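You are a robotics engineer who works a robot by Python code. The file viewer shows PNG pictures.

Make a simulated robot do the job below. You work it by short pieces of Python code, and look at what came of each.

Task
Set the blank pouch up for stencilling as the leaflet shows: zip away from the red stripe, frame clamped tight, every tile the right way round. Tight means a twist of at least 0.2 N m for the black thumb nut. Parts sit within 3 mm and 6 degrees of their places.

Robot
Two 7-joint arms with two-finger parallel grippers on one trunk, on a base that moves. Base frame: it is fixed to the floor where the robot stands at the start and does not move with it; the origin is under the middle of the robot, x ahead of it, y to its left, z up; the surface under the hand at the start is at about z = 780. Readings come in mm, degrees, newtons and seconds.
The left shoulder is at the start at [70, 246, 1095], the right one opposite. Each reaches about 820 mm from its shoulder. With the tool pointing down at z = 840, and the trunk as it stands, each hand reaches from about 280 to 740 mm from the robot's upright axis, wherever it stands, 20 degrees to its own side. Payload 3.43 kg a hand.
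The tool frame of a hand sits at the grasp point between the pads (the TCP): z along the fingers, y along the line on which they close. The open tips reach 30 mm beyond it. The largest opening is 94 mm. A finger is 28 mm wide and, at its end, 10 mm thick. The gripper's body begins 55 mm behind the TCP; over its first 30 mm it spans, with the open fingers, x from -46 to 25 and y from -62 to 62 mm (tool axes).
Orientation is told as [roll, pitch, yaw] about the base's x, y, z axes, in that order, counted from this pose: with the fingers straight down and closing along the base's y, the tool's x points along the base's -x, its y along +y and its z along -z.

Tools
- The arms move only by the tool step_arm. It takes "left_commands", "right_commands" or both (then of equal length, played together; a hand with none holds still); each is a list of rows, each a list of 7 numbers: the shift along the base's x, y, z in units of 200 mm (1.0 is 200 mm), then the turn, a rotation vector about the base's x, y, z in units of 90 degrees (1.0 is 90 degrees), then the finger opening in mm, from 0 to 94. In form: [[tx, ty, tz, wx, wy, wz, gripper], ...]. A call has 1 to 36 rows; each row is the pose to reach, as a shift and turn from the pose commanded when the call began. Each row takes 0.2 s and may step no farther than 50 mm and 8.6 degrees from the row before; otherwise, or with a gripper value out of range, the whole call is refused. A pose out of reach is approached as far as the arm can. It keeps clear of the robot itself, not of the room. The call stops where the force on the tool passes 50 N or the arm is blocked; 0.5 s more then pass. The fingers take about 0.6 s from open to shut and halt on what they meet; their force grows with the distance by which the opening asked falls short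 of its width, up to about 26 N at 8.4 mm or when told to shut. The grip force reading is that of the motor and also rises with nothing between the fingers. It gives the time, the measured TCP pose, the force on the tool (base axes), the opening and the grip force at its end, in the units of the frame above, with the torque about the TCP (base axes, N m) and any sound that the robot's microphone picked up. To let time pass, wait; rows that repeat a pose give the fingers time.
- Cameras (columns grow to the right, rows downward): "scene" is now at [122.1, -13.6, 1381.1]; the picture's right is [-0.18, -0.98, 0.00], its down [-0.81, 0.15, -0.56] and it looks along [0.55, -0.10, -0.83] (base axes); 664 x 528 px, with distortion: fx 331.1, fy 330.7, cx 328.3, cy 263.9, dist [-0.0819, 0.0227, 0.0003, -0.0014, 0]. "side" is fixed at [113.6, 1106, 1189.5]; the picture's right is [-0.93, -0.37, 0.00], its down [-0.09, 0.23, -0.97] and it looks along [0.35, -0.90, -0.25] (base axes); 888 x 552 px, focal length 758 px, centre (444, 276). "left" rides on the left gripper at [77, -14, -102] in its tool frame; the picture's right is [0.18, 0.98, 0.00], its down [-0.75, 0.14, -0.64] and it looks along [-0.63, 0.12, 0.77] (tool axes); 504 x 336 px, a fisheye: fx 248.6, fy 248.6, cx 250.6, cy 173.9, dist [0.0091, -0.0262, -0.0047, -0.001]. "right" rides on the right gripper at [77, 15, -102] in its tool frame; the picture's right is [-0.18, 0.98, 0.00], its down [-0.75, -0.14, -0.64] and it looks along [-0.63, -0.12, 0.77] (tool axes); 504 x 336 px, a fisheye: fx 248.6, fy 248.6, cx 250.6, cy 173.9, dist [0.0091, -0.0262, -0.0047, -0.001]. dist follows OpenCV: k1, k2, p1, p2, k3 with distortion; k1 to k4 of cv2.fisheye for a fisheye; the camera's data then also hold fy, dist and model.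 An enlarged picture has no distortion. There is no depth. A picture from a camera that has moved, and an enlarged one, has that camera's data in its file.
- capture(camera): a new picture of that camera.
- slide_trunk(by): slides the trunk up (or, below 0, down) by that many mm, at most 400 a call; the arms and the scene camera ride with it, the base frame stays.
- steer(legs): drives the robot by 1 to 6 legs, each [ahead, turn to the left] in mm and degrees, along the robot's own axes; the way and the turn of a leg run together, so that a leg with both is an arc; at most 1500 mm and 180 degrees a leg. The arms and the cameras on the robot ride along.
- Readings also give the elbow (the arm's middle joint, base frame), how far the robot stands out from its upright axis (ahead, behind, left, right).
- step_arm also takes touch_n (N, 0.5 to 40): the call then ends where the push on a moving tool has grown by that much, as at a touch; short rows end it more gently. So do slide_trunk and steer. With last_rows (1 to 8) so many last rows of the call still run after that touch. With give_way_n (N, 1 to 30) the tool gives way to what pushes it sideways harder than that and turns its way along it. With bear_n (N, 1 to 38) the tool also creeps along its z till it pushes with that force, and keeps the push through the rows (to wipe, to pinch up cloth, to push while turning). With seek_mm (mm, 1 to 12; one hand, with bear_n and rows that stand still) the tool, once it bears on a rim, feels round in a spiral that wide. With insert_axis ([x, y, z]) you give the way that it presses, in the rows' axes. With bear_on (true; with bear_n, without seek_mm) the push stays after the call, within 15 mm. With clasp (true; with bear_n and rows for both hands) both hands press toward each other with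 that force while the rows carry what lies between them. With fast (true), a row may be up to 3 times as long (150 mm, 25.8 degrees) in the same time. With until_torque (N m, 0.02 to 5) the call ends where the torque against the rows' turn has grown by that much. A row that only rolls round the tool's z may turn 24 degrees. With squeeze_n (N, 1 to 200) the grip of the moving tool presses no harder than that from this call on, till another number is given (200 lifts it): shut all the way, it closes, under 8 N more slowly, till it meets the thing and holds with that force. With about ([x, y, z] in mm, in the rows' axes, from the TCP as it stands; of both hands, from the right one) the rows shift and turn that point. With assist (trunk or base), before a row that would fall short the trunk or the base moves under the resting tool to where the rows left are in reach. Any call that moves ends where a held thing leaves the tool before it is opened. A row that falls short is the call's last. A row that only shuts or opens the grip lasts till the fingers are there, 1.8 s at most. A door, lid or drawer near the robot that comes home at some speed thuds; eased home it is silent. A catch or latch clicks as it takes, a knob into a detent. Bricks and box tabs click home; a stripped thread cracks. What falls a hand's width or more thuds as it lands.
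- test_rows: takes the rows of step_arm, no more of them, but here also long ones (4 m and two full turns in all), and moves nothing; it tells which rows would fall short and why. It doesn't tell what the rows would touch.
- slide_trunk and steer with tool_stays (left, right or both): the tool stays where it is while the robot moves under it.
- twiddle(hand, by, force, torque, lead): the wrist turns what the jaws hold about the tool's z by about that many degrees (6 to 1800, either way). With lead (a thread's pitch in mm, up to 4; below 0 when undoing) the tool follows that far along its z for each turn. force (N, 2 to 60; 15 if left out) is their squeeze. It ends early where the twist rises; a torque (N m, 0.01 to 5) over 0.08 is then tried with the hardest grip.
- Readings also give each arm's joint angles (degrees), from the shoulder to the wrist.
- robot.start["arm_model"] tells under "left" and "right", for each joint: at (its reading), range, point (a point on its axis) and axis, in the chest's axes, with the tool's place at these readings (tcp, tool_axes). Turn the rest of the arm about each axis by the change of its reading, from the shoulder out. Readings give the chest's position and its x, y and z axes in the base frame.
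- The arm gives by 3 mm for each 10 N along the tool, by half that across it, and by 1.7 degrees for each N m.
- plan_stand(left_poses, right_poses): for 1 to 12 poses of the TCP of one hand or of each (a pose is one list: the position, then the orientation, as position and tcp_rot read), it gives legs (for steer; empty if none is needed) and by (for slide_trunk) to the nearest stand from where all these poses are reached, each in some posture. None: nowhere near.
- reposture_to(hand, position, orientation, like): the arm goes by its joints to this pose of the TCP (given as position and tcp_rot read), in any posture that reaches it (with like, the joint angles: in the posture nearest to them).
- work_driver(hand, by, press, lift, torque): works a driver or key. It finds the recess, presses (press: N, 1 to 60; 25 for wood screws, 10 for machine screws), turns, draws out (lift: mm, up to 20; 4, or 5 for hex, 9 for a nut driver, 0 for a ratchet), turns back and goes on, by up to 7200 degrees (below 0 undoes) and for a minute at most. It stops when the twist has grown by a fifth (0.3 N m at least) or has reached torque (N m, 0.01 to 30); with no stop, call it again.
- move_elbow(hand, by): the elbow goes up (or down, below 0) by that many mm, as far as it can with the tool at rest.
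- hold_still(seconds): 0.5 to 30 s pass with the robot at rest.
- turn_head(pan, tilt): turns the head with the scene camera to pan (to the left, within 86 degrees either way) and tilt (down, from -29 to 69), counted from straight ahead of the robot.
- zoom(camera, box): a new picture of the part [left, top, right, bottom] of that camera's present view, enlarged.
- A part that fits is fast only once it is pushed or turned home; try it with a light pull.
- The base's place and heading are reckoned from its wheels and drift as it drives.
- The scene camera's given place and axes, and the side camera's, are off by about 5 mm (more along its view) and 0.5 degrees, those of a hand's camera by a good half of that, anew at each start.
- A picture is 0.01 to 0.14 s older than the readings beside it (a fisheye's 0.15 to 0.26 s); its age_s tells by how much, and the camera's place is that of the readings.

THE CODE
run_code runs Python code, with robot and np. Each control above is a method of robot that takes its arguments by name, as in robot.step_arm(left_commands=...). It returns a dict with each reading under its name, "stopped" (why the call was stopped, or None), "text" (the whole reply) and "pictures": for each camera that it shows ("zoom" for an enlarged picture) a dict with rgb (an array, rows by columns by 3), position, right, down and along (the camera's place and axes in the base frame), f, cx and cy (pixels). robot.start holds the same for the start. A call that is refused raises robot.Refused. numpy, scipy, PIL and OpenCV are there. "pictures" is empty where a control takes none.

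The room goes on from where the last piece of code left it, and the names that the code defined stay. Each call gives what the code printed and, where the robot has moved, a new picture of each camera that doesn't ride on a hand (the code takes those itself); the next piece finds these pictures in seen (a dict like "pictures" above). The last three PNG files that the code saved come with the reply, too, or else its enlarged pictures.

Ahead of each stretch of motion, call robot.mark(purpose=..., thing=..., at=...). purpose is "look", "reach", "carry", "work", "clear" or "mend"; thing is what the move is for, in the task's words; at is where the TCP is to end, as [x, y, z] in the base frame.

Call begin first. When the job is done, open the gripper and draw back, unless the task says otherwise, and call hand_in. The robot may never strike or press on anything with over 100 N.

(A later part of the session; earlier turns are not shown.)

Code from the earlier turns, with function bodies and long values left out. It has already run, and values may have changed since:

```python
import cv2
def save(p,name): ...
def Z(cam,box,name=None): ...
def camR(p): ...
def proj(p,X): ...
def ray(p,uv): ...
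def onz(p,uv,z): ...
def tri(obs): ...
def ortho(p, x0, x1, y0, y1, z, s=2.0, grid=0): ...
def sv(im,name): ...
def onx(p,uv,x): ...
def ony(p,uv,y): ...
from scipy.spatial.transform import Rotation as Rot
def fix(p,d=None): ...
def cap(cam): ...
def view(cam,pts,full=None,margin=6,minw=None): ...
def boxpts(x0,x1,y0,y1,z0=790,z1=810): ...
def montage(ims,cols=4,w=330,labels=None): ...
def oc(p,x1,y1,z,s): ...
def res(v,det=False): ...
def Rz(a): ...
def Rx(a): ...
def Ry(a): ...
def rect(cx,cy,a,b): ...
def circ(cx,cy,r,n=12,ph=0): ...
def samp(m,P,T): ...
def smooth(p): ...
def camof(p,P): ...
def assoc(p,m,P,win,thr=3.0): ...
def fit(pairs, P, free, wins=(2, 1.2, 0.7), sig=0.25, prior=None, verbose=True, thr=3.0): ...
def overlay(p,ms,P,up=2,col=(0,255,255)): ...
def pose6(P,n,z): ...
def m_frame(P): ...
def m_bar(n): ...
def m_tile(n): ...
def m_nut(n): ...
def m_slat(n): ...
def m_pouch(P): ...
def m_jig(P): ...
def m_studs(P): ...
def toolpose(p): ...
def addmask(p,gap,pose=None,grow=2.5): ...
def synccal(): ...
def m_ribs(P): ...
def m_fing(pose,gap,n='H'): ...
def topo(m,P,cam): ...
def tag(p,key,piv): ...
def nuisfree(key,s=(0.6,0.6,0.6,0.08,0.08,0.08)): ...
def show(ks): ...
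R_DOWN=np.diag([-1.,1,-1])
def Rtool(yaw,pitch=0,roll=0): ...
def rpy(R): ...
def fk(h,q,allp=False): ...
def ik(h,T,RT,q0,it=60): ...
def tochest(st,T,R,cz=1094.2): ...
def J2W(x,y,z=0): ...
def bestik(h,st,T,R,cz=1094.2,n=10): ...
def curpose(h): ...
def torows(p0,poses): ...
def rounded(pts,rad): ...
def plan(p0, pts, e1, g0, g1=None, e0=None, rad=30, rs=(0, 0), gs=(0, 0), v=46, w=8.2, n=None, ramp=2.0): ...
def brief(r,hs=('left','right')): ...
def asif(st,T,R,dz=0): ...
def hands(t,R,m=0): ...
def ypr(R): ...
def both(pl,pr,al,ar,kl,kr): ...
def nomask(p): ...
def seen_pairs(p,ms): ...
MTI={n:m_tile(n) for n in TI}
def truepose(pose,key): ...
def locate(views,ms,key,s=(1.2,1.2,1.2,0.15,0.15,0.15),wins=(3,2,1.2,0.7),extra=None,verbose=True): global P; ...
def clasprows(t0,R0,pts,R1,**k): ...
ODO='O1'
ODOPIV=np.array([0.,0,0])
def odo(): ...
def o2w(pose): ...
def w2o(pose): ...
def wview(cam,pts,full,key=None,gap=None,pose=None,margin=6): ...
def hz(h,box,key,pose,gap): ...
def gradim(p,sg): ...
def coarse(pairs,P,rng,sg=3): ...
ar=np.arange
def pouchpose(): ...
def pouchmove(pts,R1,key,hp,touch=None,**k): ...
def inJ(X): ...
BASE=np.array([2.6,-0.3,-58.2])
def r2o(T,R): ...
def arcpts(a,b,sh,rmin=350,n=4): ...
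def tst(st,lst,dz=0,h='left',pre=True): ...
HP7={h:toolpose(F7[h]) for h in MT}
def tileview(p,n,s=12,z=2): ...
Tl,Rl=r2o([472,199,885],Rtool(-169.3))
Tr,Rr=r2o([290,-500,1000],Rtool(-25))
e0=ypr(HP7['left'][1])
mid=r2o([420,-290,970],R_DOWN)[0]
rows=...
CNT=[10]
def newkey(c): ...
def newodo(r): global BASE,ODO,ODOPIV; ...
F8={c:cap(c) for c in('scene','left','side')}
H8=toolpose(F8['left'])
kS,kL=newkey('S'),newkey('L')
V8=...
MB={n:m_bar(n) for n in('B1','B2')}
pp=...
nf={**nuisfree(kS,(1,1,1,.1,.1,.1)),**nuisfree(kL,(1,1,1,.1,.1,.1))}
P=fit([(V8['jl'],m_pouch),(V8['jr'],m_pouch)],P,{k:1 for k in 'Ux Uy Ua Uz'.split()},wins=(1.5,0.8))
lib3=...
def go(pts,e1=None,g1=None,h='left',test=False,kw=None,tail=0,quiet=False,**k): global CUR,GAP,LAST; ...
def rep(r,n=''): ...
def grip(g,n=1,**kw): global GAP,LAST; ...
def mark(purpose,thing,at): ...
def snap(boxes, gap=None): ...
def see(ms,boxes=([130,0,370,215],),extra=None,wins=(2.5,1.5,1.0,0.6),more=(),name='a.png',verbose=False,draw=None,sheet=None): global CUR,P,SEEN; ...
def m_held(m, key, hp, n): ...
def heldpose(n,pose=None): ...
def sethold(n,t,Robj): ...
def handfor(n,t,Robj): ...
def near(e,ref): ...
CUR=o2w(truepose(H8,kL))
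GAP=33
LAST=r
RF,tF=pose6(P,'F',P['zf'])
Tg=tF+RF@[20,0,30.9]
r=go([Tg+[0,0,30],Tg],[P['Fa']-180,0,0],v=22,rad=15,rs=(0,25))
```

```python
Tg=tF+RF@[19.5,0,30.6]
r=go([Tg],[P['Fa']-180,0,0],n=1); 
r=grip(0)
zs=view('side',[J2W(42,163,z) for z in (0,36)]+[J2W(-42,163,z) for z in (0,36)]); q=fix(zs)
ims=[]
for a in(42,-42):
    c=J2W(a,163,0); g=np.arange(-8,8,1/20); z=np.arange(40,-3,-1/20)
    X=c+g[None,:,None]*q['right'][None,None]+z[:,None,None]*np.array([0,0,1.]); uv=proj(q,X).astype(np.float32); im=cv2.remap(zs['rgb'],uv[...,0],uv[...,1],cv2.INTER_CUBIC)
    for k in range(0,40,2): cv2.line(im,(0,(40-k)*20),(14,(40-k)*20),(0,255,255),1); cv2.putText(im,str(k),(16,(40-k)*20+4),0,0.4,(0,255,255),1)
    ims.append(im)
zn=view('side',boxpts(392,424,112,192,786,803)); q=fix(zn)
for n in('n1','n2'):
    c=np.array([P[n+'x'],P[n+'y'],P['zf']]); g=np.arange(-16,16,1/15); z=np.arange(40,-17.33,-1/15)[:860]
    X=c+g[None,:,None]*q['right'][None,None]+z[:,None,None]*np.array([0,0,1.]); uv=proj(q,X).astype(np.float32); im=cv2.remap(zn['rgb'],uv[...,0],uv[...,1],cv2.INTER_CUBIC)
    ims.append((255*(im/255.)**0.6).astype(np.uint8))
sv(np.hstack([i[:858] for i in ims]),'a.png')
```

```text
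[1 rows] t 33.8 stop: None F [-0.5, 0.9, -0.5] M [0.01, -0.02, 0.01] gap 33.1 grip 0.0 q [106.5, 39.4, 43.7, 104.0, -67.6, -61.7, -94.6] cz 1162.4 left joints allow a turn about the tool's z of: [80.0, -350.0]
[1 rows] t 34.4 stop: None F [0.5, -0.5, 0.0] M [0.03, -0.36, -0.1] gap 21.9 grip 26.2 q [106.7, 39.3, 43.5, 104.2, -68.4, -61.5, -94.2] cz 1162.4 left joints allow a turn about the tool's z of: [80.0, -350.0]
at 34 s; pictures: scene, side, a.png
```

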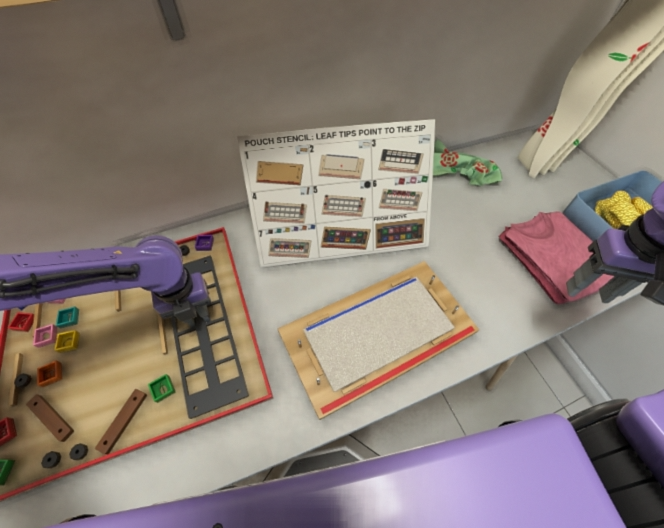

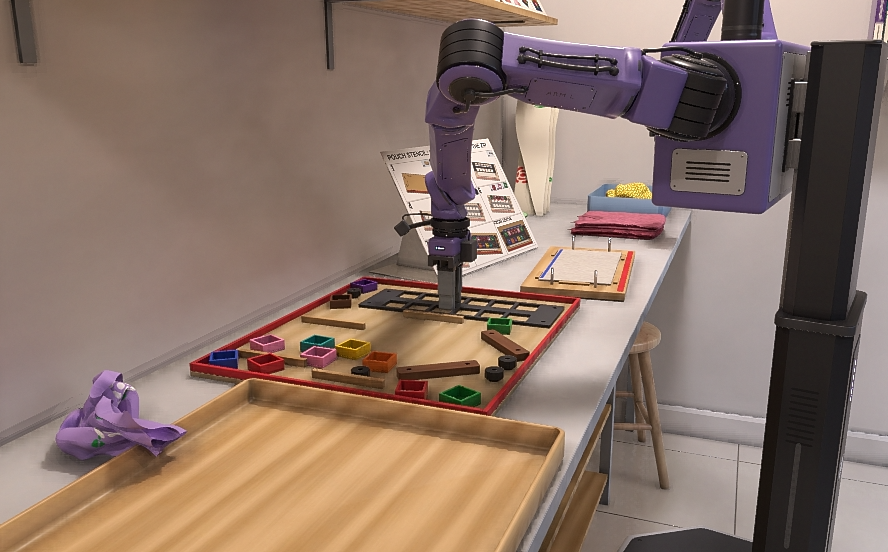

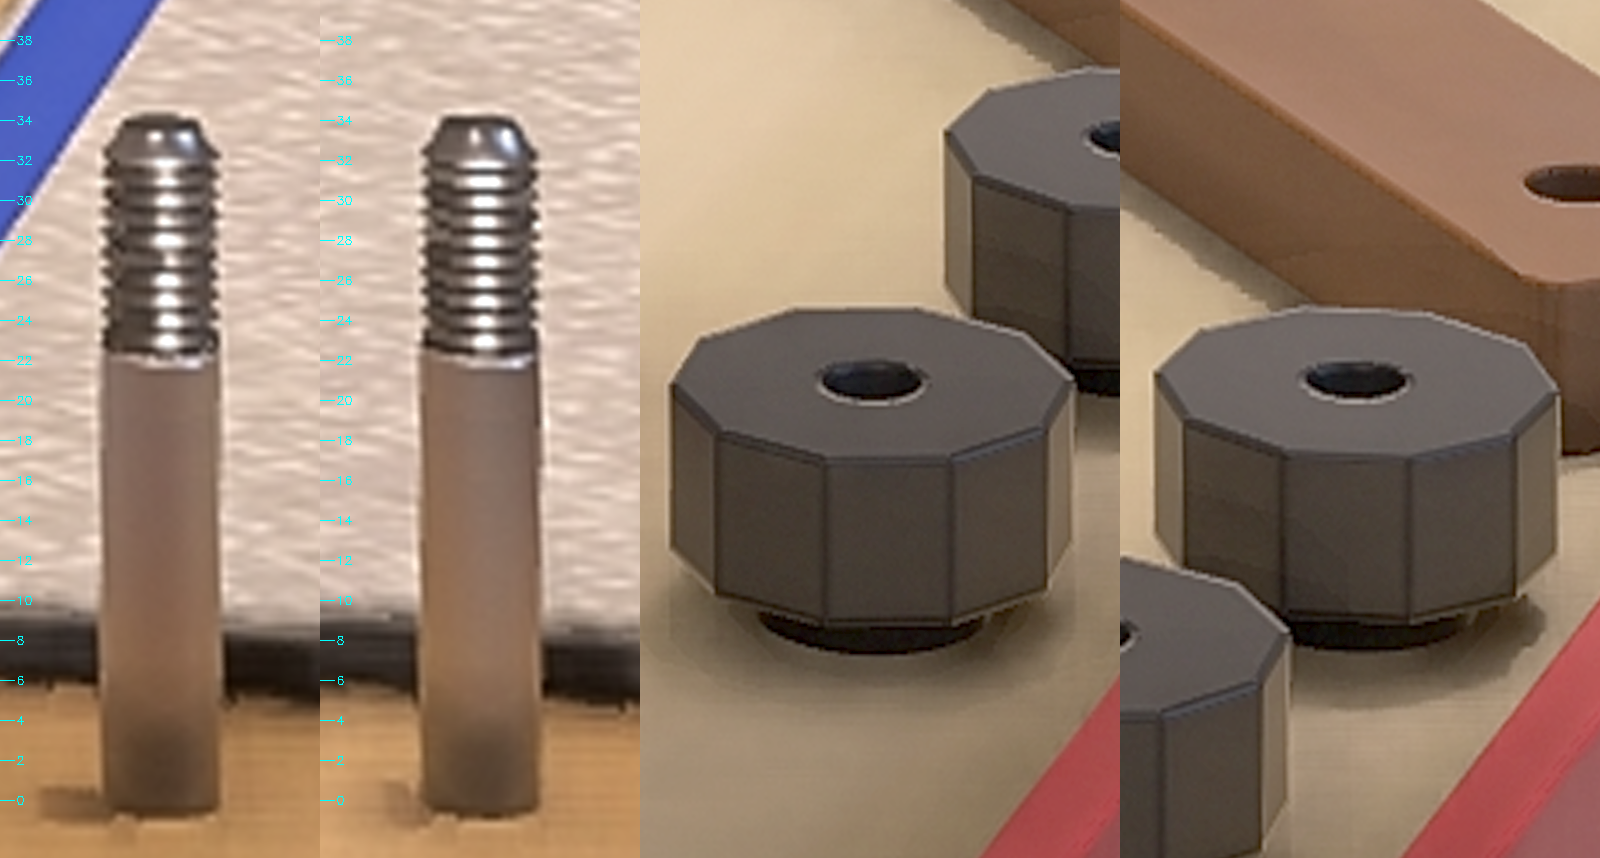

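```python
P.update(Fz=P['zf'],Fp=0,Fr=0)
zs=view('side',boxpts(390,755,-185,-60,786,830)); kS=newkey('S')
V=see([m_frame,m_slat('S1')],boxes=([140,0,360,200],),extra={k:2 for k in 'Fx Fy Fz Fa Fp Fr'.split()},more=[(zs,m_frame)])
print(P['zf'])
```

```text
n 353 median|r| 0.06 inl 0.99
Fx=572.02(0.13)  Fy=-122.48(0.20)  Fz=786.45(0.08)  Fa=0.71(0.09)  Fp=-0.02(0.03)  Fr=0.02(0.07)
hand [ 592.16 -122.26  817.18] [-179.39    0.32   -0.11] off plan [ 0.65 -0.06  0.18] [ 0.12 -0.31 -0.1 ]
786.3985538880231
at 34 s; pictures: a.png
```

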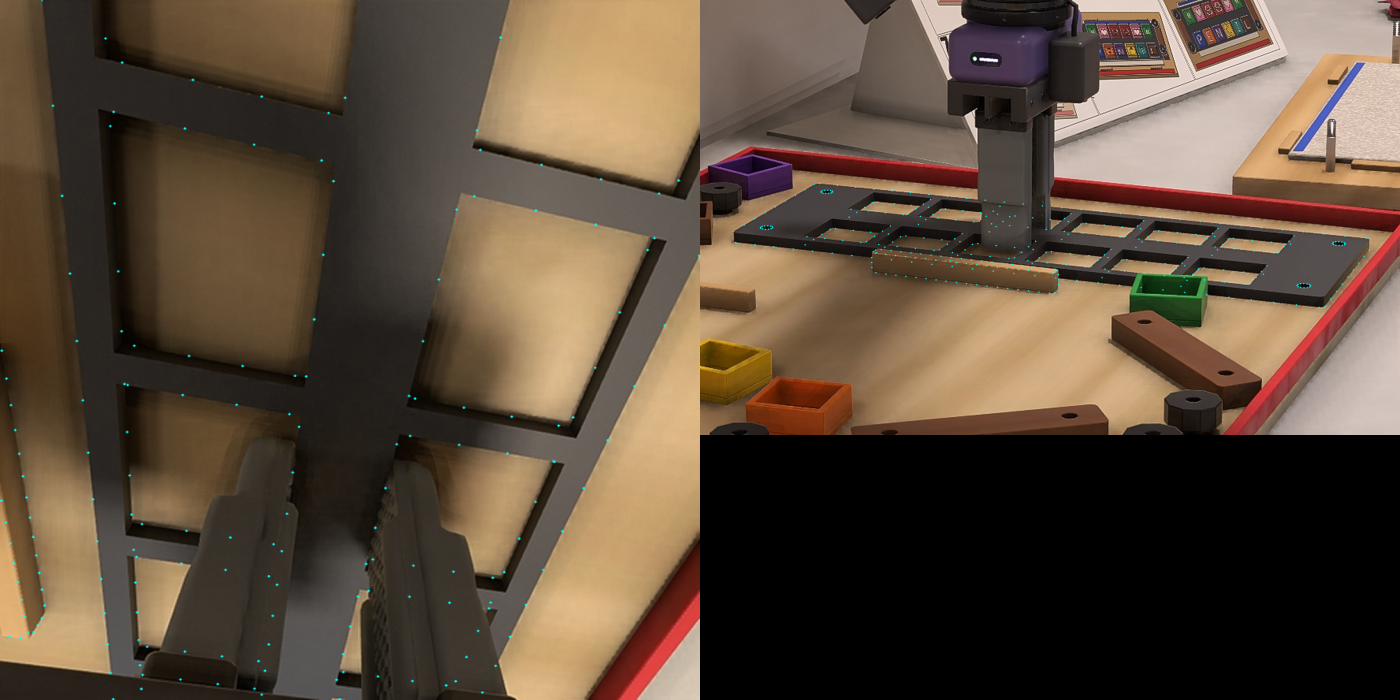

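```python
RF,tF=pose6(P,'F',P['zf']); sethold('hF',tF,RF); show('hFx hFy hFz hFa hFp hFr')
mark('carry','frame',handfor('hF',J2W(0,0,5),Rz(P['Ja']+90))[0])
r=go([CUR[0]+[0,0,30]],None,v=10)
zs=view('side',boxpts(390,755,-185,-60,800,850))
V,key,hp,full=snap([[140,0,360,200]]); mh=m_held(m_frame,key,hp,'hF')
nf=nuisfree(key,(1.2,1.2,1.2,.12,.12,.12))
P=fit([(V[0],mh),(zs,mh),(V[0],m_slat('S1'))],P,{**nf,**{k:2 for k in 'hFx hFy hFz hFa hFp hFr'.split()}},wins=(4,3,2,1,0.6),verbose=2)
CUR=o2w(truepose(hp,key)); print(CUR[0],ypr(CUR[1])); t,R=heldpose('hF'); print(t,ypr(R@R_DOWN))
sv(montage([overlay(p,[mh],P) for p in(V[0],zs)],2,700),'a.png')
```

```text
hFx=20.30  hFy=0.06  hFz=-30.62  hFa=-179.91  hFp=0.30  hFr=-0.09
[6 rows] t 36.1 stop: None F [-0.3, 0.2, -1.3] M [0.0, -0.04, 0.03] gap 21.9 grip 25.1 q [111.1, 40.5, 43.6, 106.5, -64.4, -64.6, -94.3] cz 1162.4 left joints allow a turn about the tool's z of: [80.0, -350.0]
n 413 median|r| 0.06 inl 0.95
L17_0=-1.80(0.18)  L17_1=-0.12(0.19)  L17_2=0.13(0.18)  L17_3=0.00(0.11)  L17_4=0.01(0.11)  L17_5=0.01(0.08)  hFx=20.34(0.10)  hFy=0.04(0.11)  hFz=-30.58(0.20)  hFa=-179.90(0.08)  hFp=0.34(0.11)  hFr=-0.12(0.12)
[ 592.46 -122.53  846.81] [-179.32    0.14   -0.08]
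[ 572.2  -122.77  816.18] [ 0.78  0.19 -0.04]
at 36 s; pictures: scene, side, a.png
```

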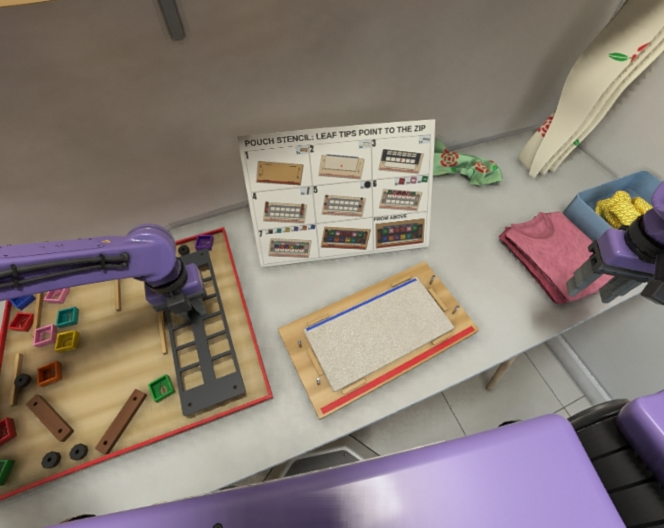

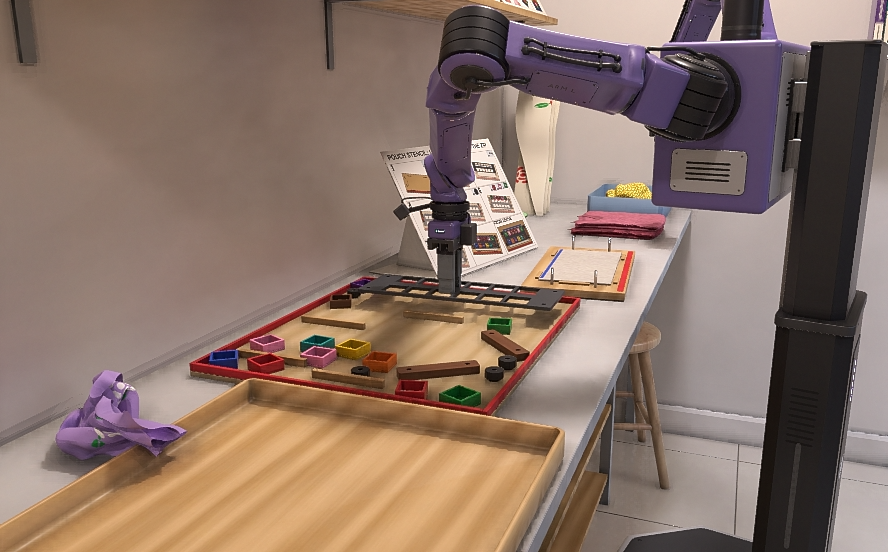

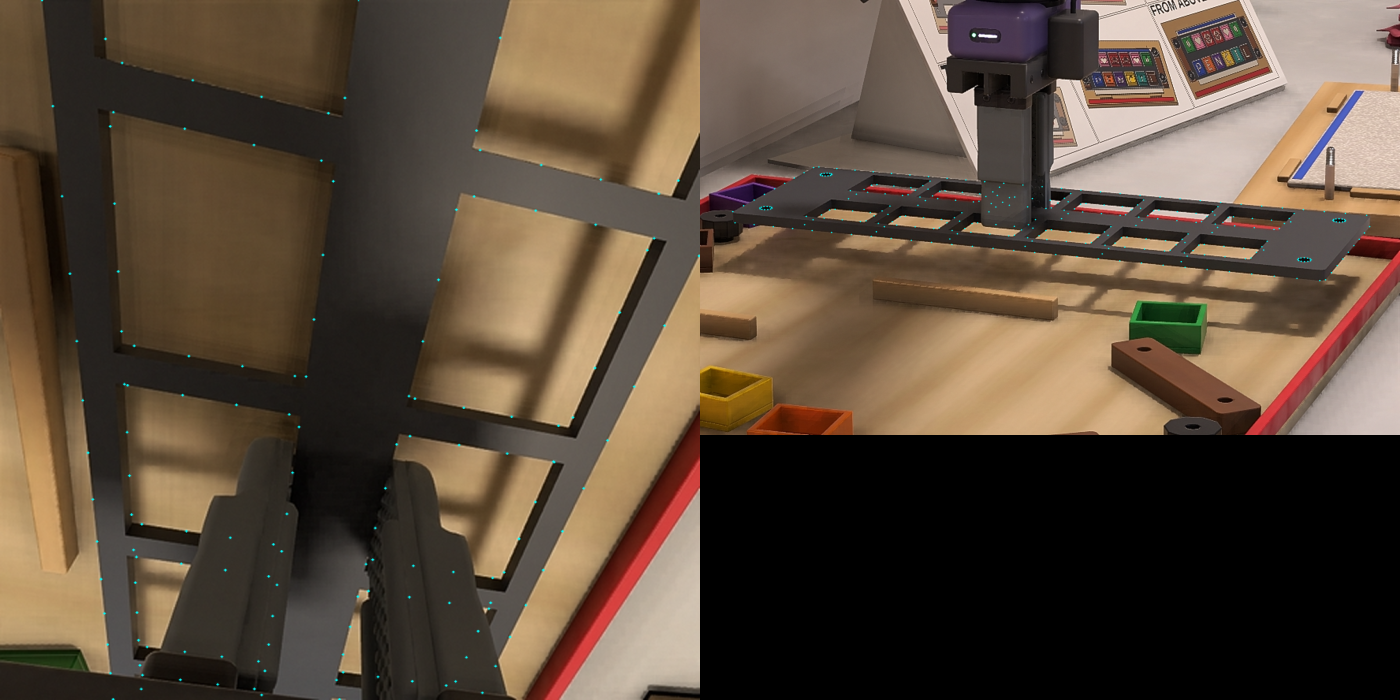

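```python
Rt=Rz(P['Ja']+90); Th,Rh=handfor('hF',J2W(0,0,39),Rt); e1=near(ypr(Rh),-85); print(Th,e1)
r=go([np.r_[CUR[0][:2]+[-6,-10],892],np.r_[Th[:2],895],Th],e1,rad=22,rs=(15,22),v=36,w=7.5,test=True)
fs=cap('scene'); kS=newkey('S')
for k in nuisfree(kS): P[k]=0.
def seeframe(name='a.png'):
    global P,CUR
    fs=cap('scene'); kS=newkey('S'); z0=heldpose('hF')[0][2]
    for k in nuisfree(kS): P[k]=0.
    VS=[wview('scene',[J2W(x,y,z) for x in(-100,75) for y in ys for z in(0,45)],fs,kS) for ys in((110,190),(-190,-110))]
    zs=view('side',[J2W(x,y,z) for x in(-70,70) for y in(-180,180) for z in(0,50)])
    V,key,hp,full=snap([[60,0,260,200],[260,0,460,200]]); mh=m_held(m_frame,key,hp,'hF')
    pp=[(p,m) for p in V+VS for m in(mh,m_jig,m_pouch,m_ribs)]+[(zs,mh)]
    P=fit(pp,P,{**nuisfree(key,(1.2,1.2,1.2,.12,.12,.12)),**nuisfree(kS,(1,1,1,.1,.1,.1)),**{k:0.3 for k in 'hFx hFy hFz hFa hFp hFr'.split()}},wins=(2.5,1.5,1,0.6),verbose=1)
    CUR=o2w(truepose(hp,key)); t,R=heldpose('hF'); print('frame in jig',inJ(t),ypr(Rz(P['Ja']+90).T@R@R_DOWN))
    for a in(1,-1):
        for b in(1,-1): print('  hole',inJ(t+R@[a*163,b*42,0])-[-b*42,a*163,0])
    sv(montage([overlay(p,[mh,m_jig,m_pouch,m_studs],P) for p in V+VS+[zs]],3,520),name)
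if r: seeframe()
```

```text
[ 420.47 -452.26  866.31] [-84.93   0.34  -0.12]
[16 rows] t 39.7 stop: None F [-0.2, 0.1, -1.4] M [0.06, -0.01, 0.0] gap 21.9 grip 25.9 q [110.6, -19.5, 55.7, 83.3, -42.6, -64.0, 29.6] cz 1163.6 left joints allow a turn about the tool's z of: [220.0, -10.0]
n 1006 median|r| 0.08 inl 0.87
hFx=20.31(0.08)  hFy=-0.09(0.10)  hFz=-30.62(0.17)  hFa=-179.99(0.06)  hFp=0.35(0.09)  hFr=-0.11(0.10)
frame in jig [-0.55  1.13 39.43] [-0.25 -0.03  0.32]
  hole [ 0.16  1.31 39.75]
  hole [ 0.15  0.95 39.27]
  hole [-1.26  1.32 39.59]
  hole [-1.27  0.95 39.12]
at 40 s; pictures: scene, side, a.png
```

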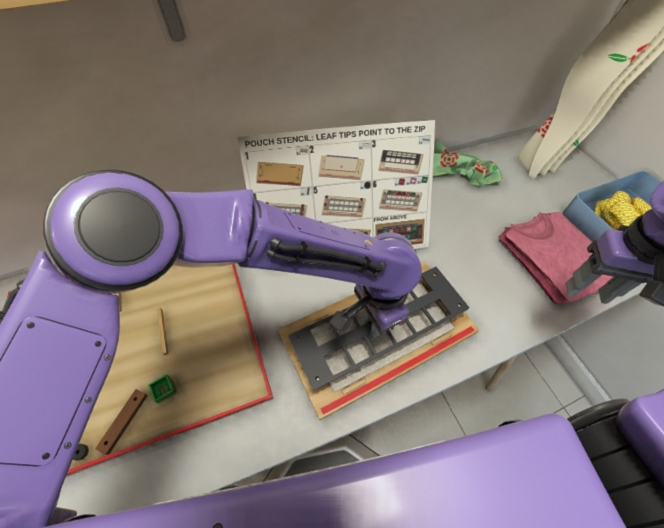

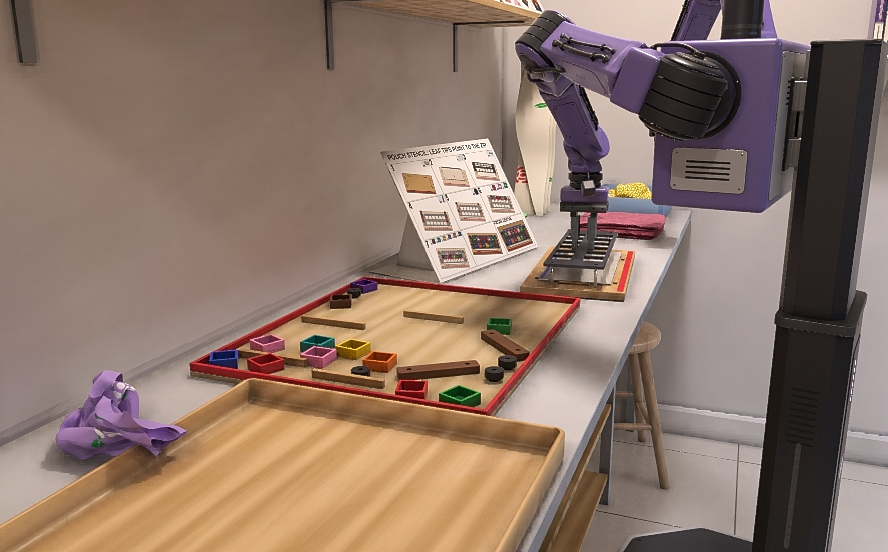

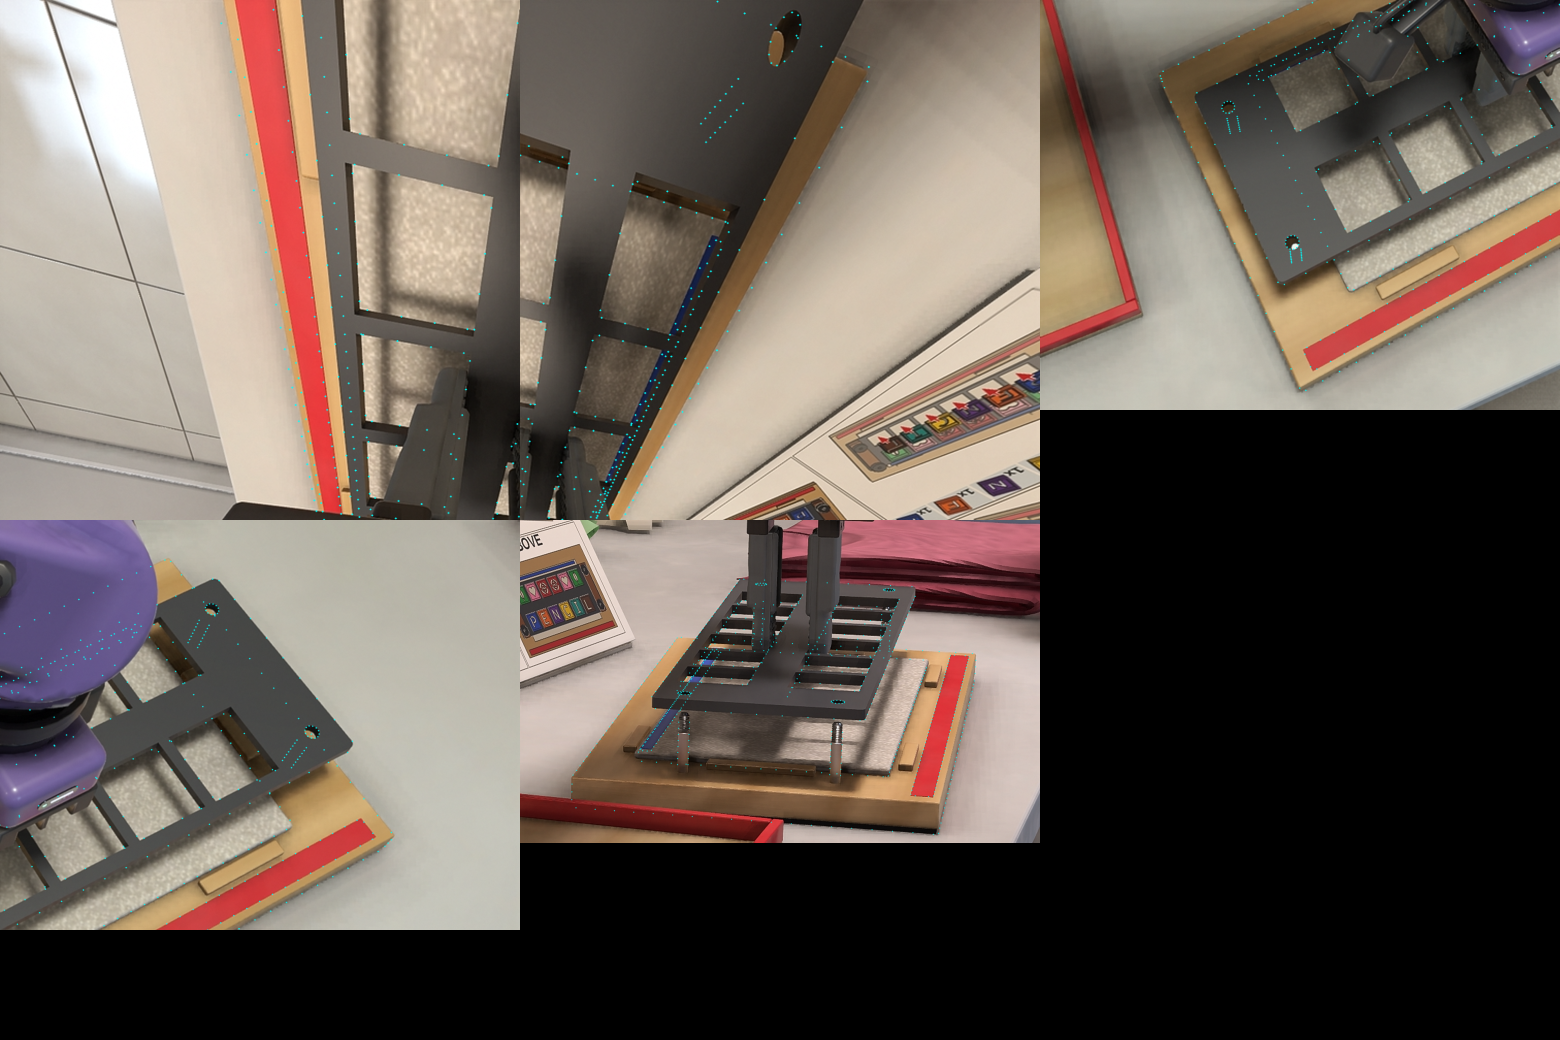

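```python
Th,Rh=handfor('hF',J2W(0,0,35.5),Rt)
r=go([Th],near(ypr(Rh),-85),n=2)
seeframe()
```

```text
[2 rows] t 40.6 stop: None F [0.3, -0.1, -1.2] M [0.04, -0.02, 0.0] gap 21.9 grip 25.6 q [107.7, -18.5, 57.2, 82.9, -46.6, -66.1, 32.6] cz 1163.8 left joints allow a turn about the tool's z of: [220.0, -20.0]
n 1083 median|r| 0.09 inl 0.87
hFx=20.31(0.09)  hFy=-0.09(0.10)  hFz=-30.81(0.16)  hFa=-180.00(0.05)  hFp=0.32(0.08)  hFr=-0.15(0.10)
frame in jig [ 0.12 -0.29 35.43] [ 0.12  0.08 -0.31]
  hole [-0.22 -0.38 34.98]
  hole [-0.23 -0.2  35.44]
  hole [ 0.46 -0.38 35.42]
  hole [ 0.46 -0.2  35.87]
at 41 s; pictures: scene, side, a.png
```

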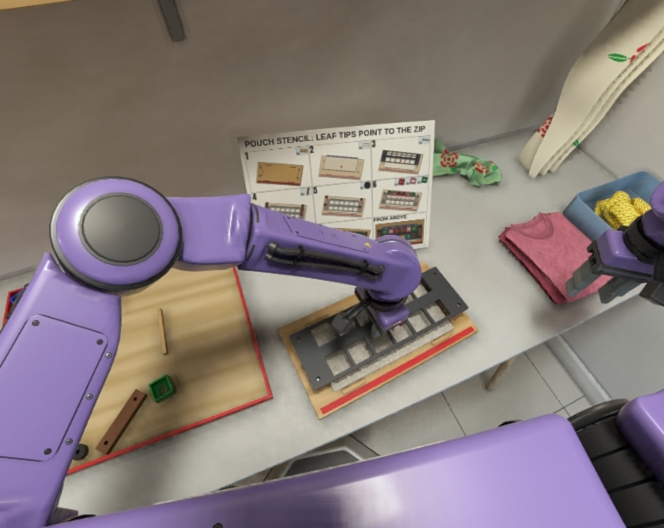

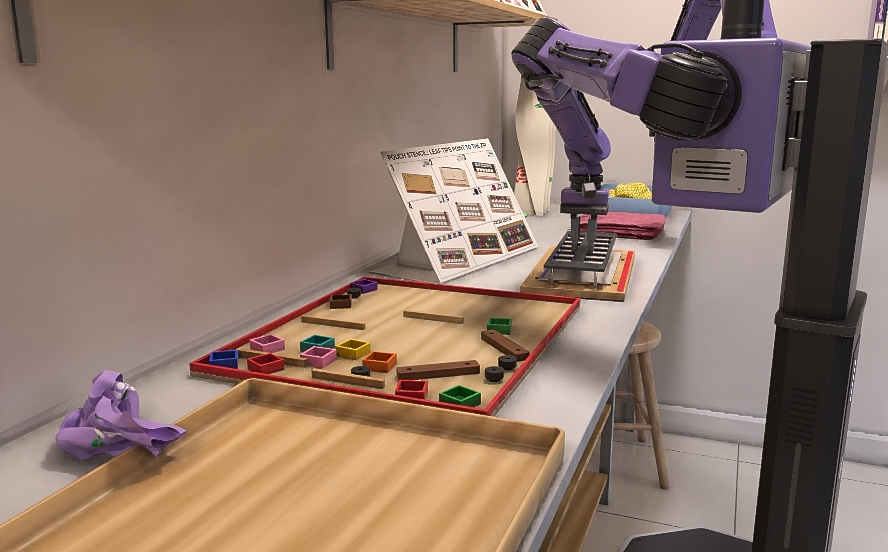

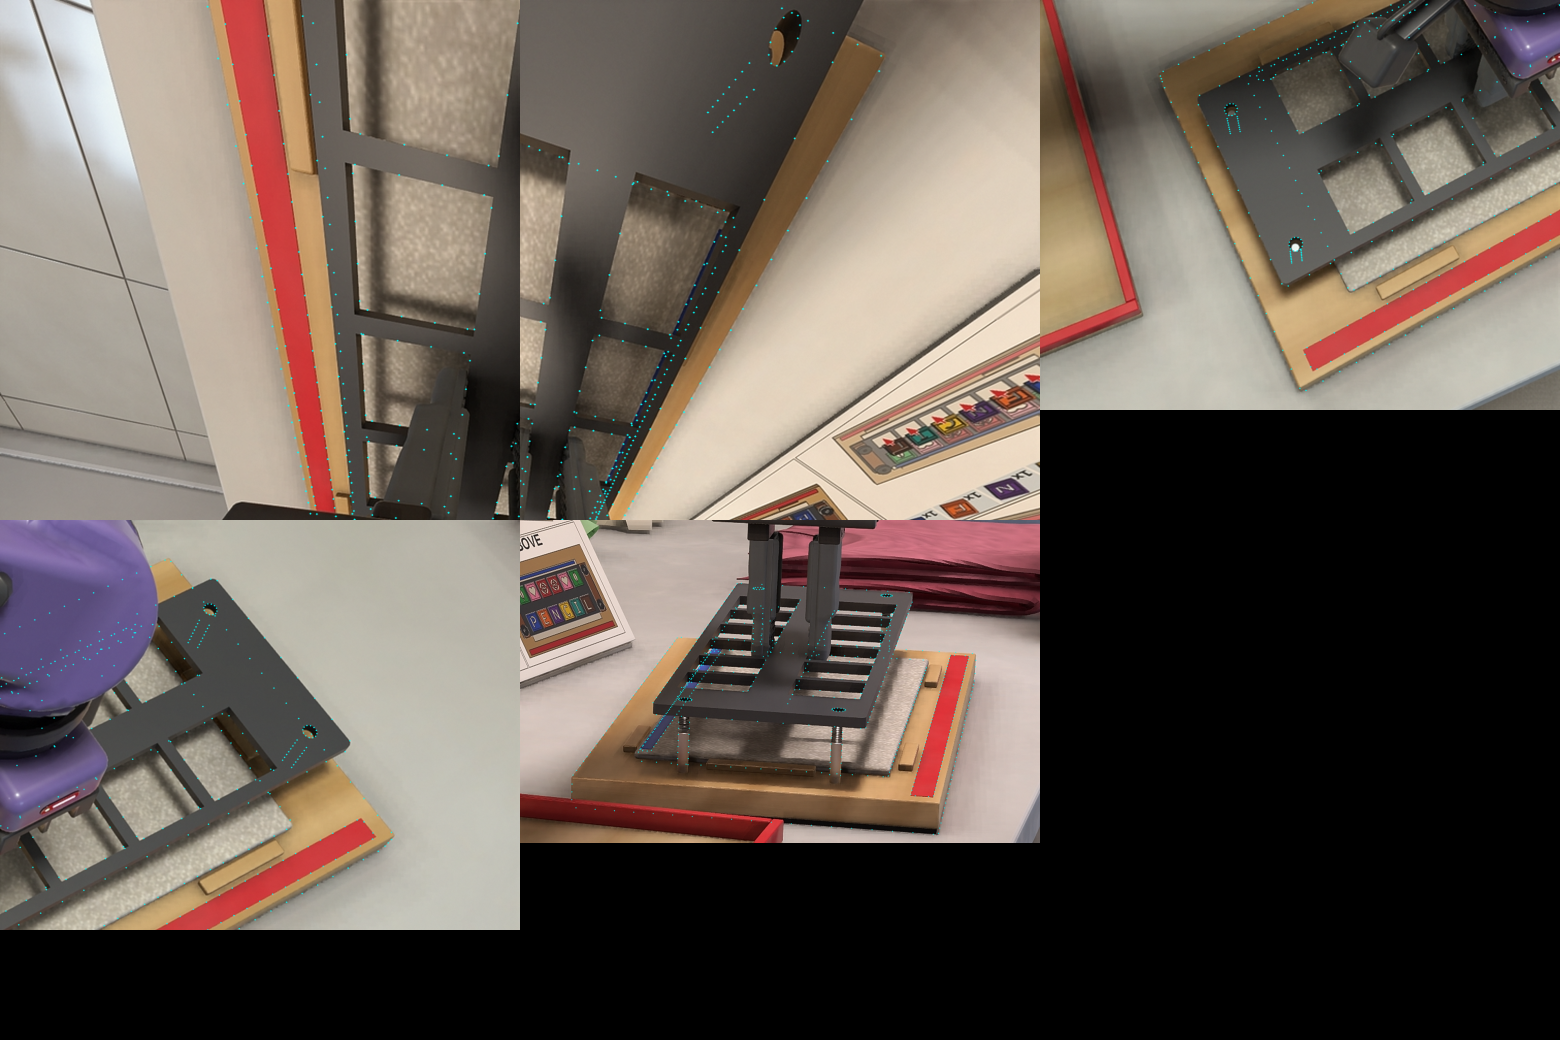

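```python
Th,Rh=handfor('hF',J2W(0,0,4.3),Rt); T1=CUR[0]+[0,0,-6]
r=go([T1,Th],near(ypr(Rh),-85),v=3.5,rad=2,rs=(6,0),kw=dict(touch_n=5),test=True,ramp=1)
seeframe()
```

```text
[10 rows] t 42.9 stop: None F [0.0, -2.0, 1.6] M [0.21, 0.02, -0.02] gap 21.9 grip 26.0 q [99.1, -17.3, 58.8, 80.2, -54.2, -69.4, 35.3] cz 1163.0 left joints allow a turn about the tool's z of: [220.0, -50.0]
n 1115 median|r| 0.09 inl 0.88
hFx=20.29(0.10)  hFy=-0.14(0.10)  hFz=-30.91(0.16)  hFa=-179.99(0.06)  hFp=0.44(0.09)  hFr=-0.10(0.11)
frame in jig [-0.32 -0.44  4.93] [ 0.04 -0.    0.03]
  hole [-0.44 -0.47  4.97]
  hole [-0.44 -0.4   4.92]
  hole [-0.19 -0.47  4.95]
  hole [-0.19 -0.4   4.9 ]
at 43 s; pictures: scene, side, a.png
```

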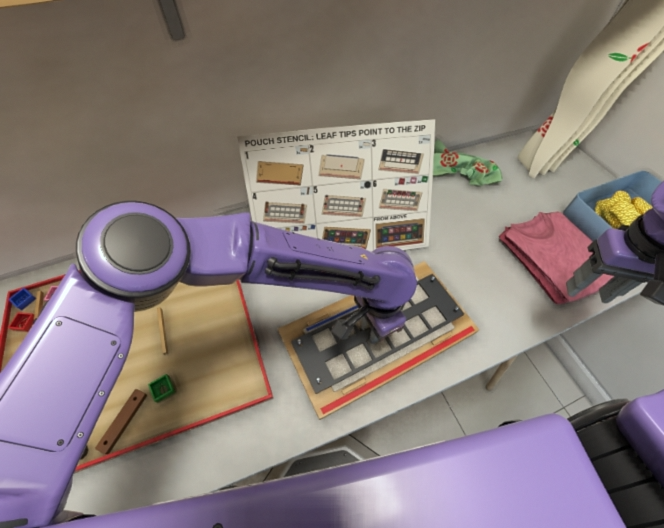

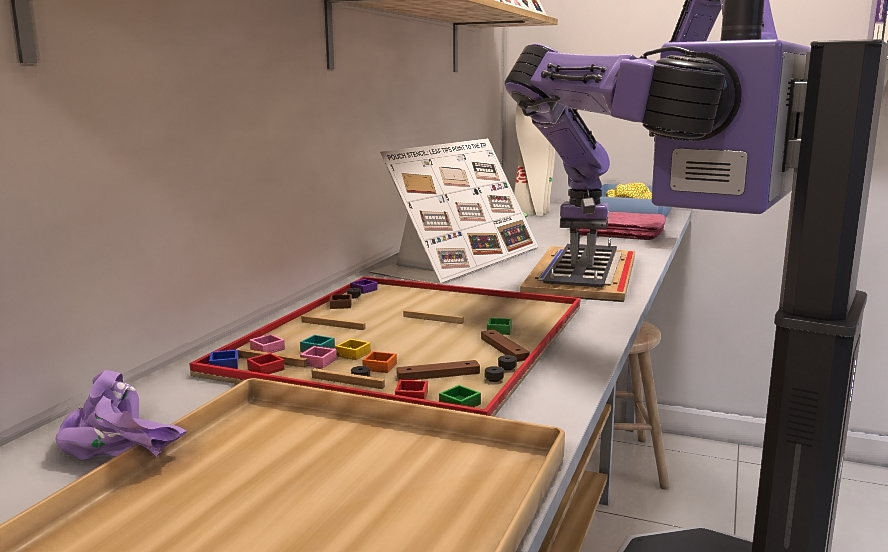

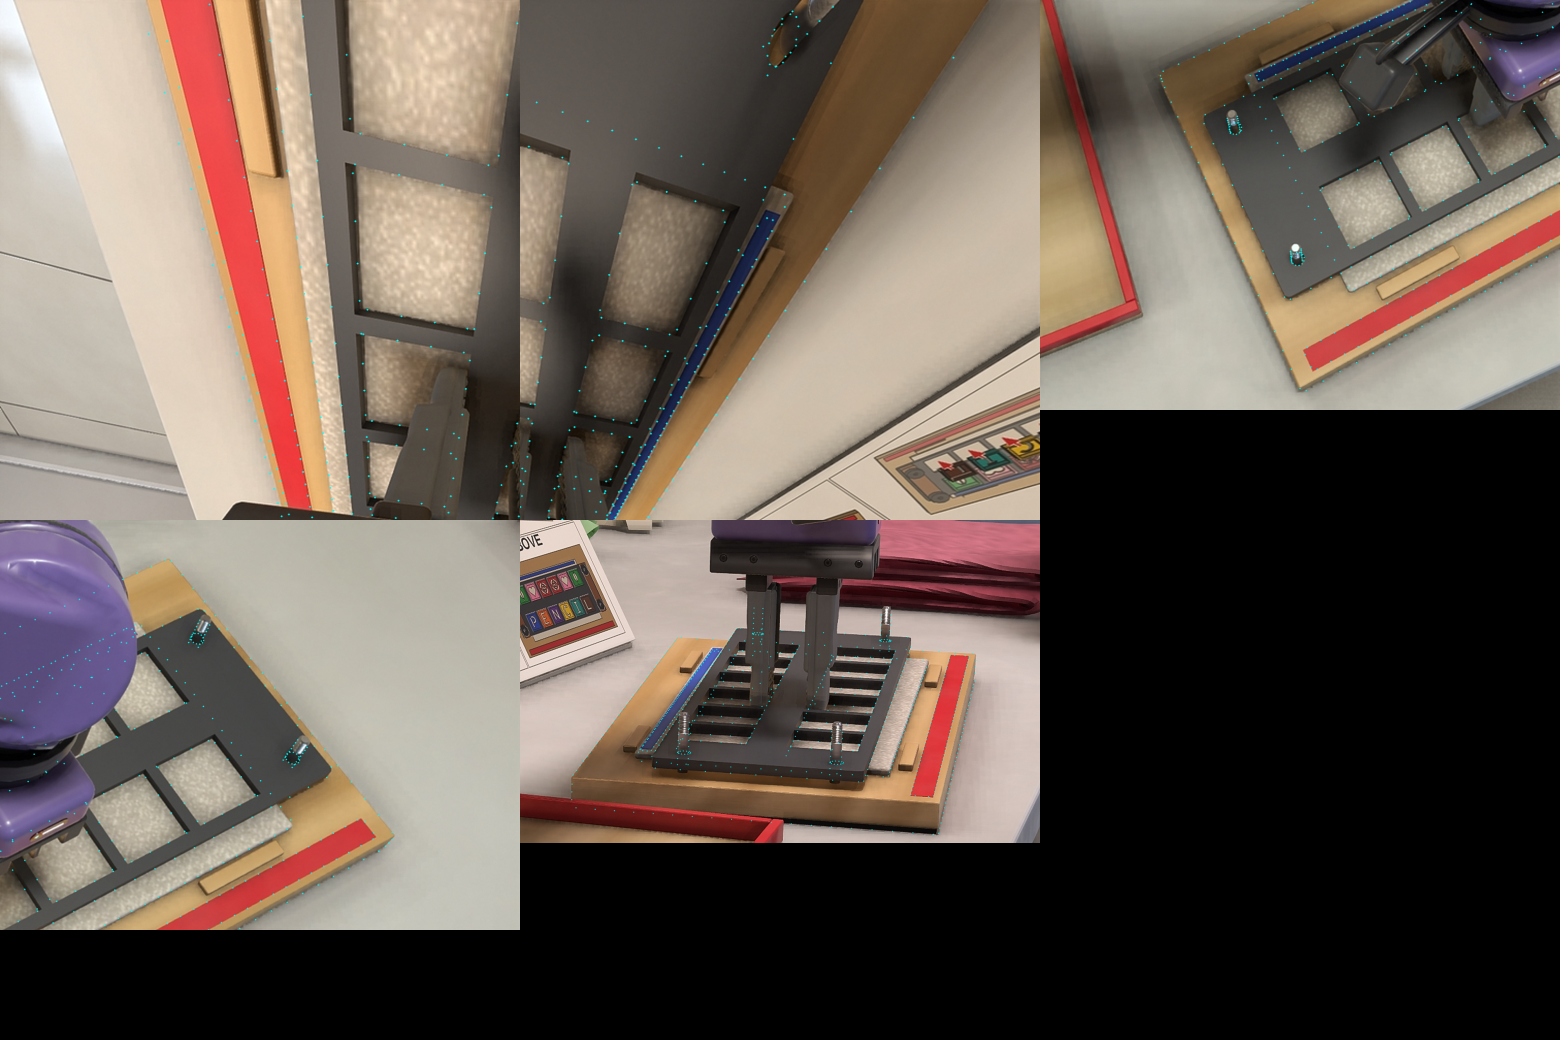

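```python
t,R=heldpose('hF'); e=ypr(R@R_DOWN); P.update(Fx=t[0],Fy=t[1],Fz=P['Jz']+5,Fa=e[0],Fp=0,Fr=0)
def shoulder(): return o2w((np.r_[BASE[:2],0]+Rz(BASE[2])@[70,246.3,0],np.eye(3)))[0]
def travel(Tg,e1,g1=None,z0=None,z1=None,rmin=340,lift=None,drop=None,test=True,**k):
    Tg=np.asarray(Tg,float); a=np.r_[CUR[0][:2],z0]; b=np.r_[Tg[:2],z1]; sh=shoulder()
    mid=arcpts(a,b,sh,rmin,3); d=b-a
    dev=max(np.linalg.norm(np.cross(m-a,d))/np.linalg.norm(d) for m in mid)
    pts=[a]+(mid if dev>8 else [])+[b,Tg]
    r0=min(22,(z0-CUR[0][2])*0.55); r1=min(22,(z1-Tg[2])*0.55)
    rad=[r0]+[100]*(len(pts)-3)+[r1]
    kk=dict(rad=rad,rs=(lift or (z0-CUR[0][2])*0.6,drop or (z1-Tg[2])*0.8)); kk['gs']=kk['rs']; kk.update(k)
    return go(pts,e1,g1,test=test,**kk)
mark('clear','frame',CUR[0]+[0,0,45]); r=grip(34)
Tg=np.array([P['B1x'],P['B1y'],P['zf']+32.5]); mark('reach','clamp bar',Tg)
r=travel(Tg,[P['B1a']-180,0,0],36,z0=885,z1=872)
if r:
    V=see([MB['B1'],MTI['orange'],MTI['red2'],m_slat('S2')],boxes=([110,0,390,200],))
    RB,tB=pose6(P,'B1',P['zf']); print(RB.T@(CUR[0]-tB))
```

```text
[1 rows] t 43.5 stop: None F [0.0, 0.9, 2.9] M [-0.02, -0.01, 0.06] gap 33.9 grip 0.1 q [99.1, -17.2, 58.7, 80.2, -54.3, -69.4, 35.3] cz 1162.9 left joints allow a turn about the tool's z of: [220.0, -50.0]
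[19 rows] t 48.1 stop: None F [-0.1, -0.2, 0.1] M [0.04, 0.02, -0.01] gap 35.1 grip 0.0 q [121.3, 115.7, 40.4, 117.2, -83.4, -93.4, -96.8] cz 1164.0 left joints allow a turn about the tool's z of: [70.0, -270.0]
n 180 median|r| 0.21 inl 0.77

hand [489.13 187.15 817.03] [-144.76   -0.08   -0.03] off plan [-0.25  0.88 -1.87] [-0.02  0.09 -0.14]
[ 0.3   0.86 30.63]
at 48 s; pictures: scene, side, a.png
```

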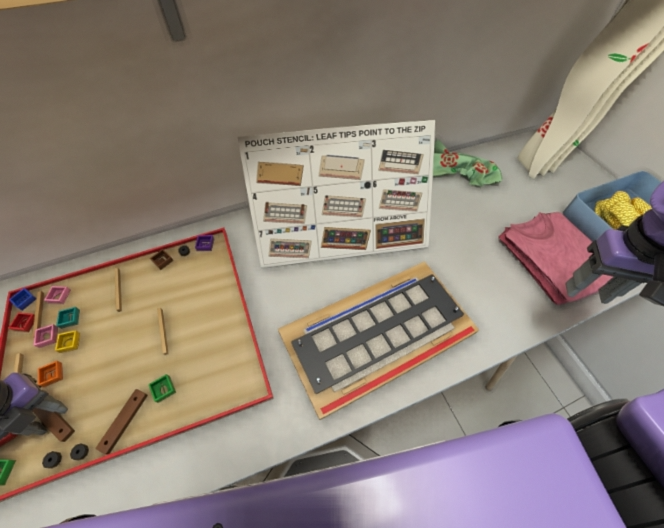

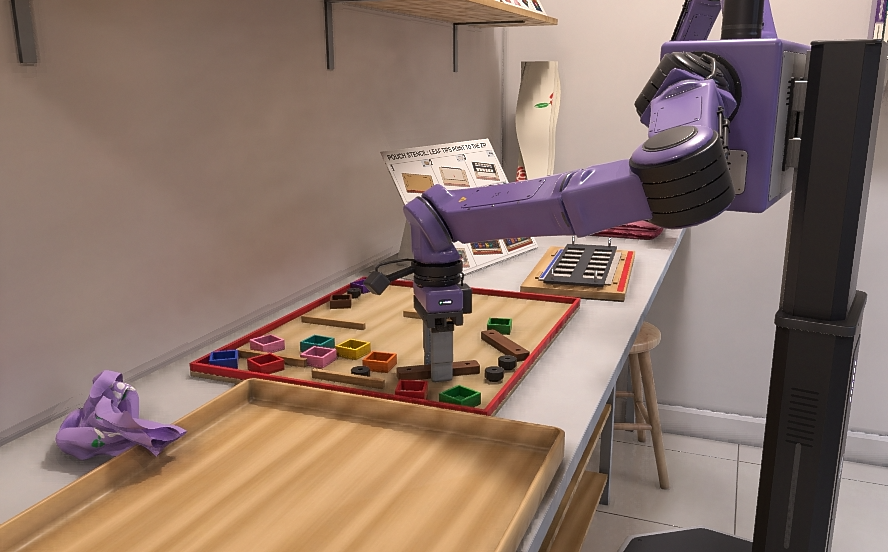

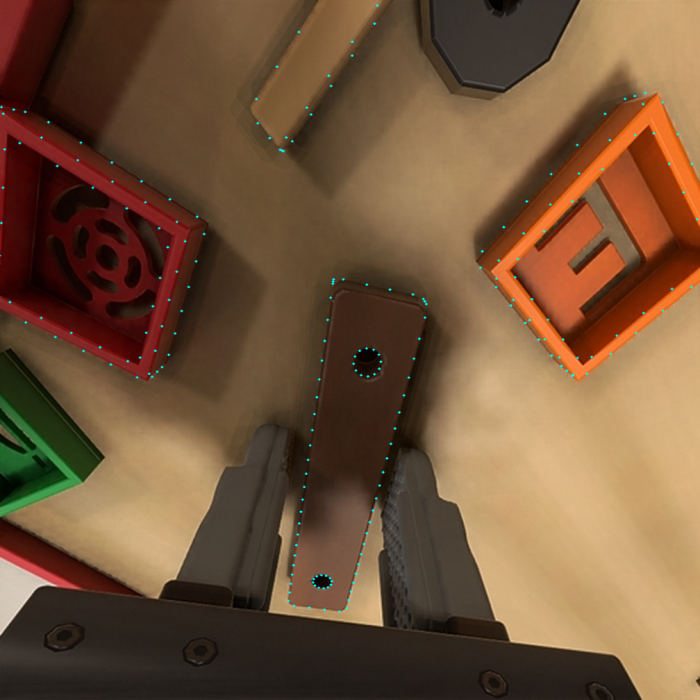

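```python
r=grip(0)
V=see([MB['B1'],MTI['orange'],MTI['red2']],boxes=([110,0,390,200],[190,60,320,200]),extra={k:1.5 for k in('B1x','B1y','B1a')})
RB,tB=pose6(P,'B1',P['zf']); sethold('hB',tB,RB); show('hBx hBy hBz hBa hBp hBr')
```

```text
[1 rows] t 49.0 stop: None F [-0.5, -0.2, 0.8] M [0.01, -0.01, -0.03] gap 23.2 grip 26.1 q [121.2, 115.8, 40.5, 117.3, -83.4, -93.5, -96.9] cz 1164.0 left joints allow a turn about the tool's z of: [70.0, -270.0]
n 178 median|r| 0.09 inl 0.92
B1x=489.48(0.17)  B1y=186.32(0.18)  B1a=35.44(0.16)
hand [490.13 186.79 816.83] [-144.95   -0.08    0.  ] off plan [ 0.99 -0.37 -0.2 ] [-0.03 -0.02 -0.19]
hBx=0.76  hBy=0.01  hBz=-30.44  hBa=-179.61  hBp=-0.08  hBr=0.00
at 49 s; pictures: scene, side, a.png
```

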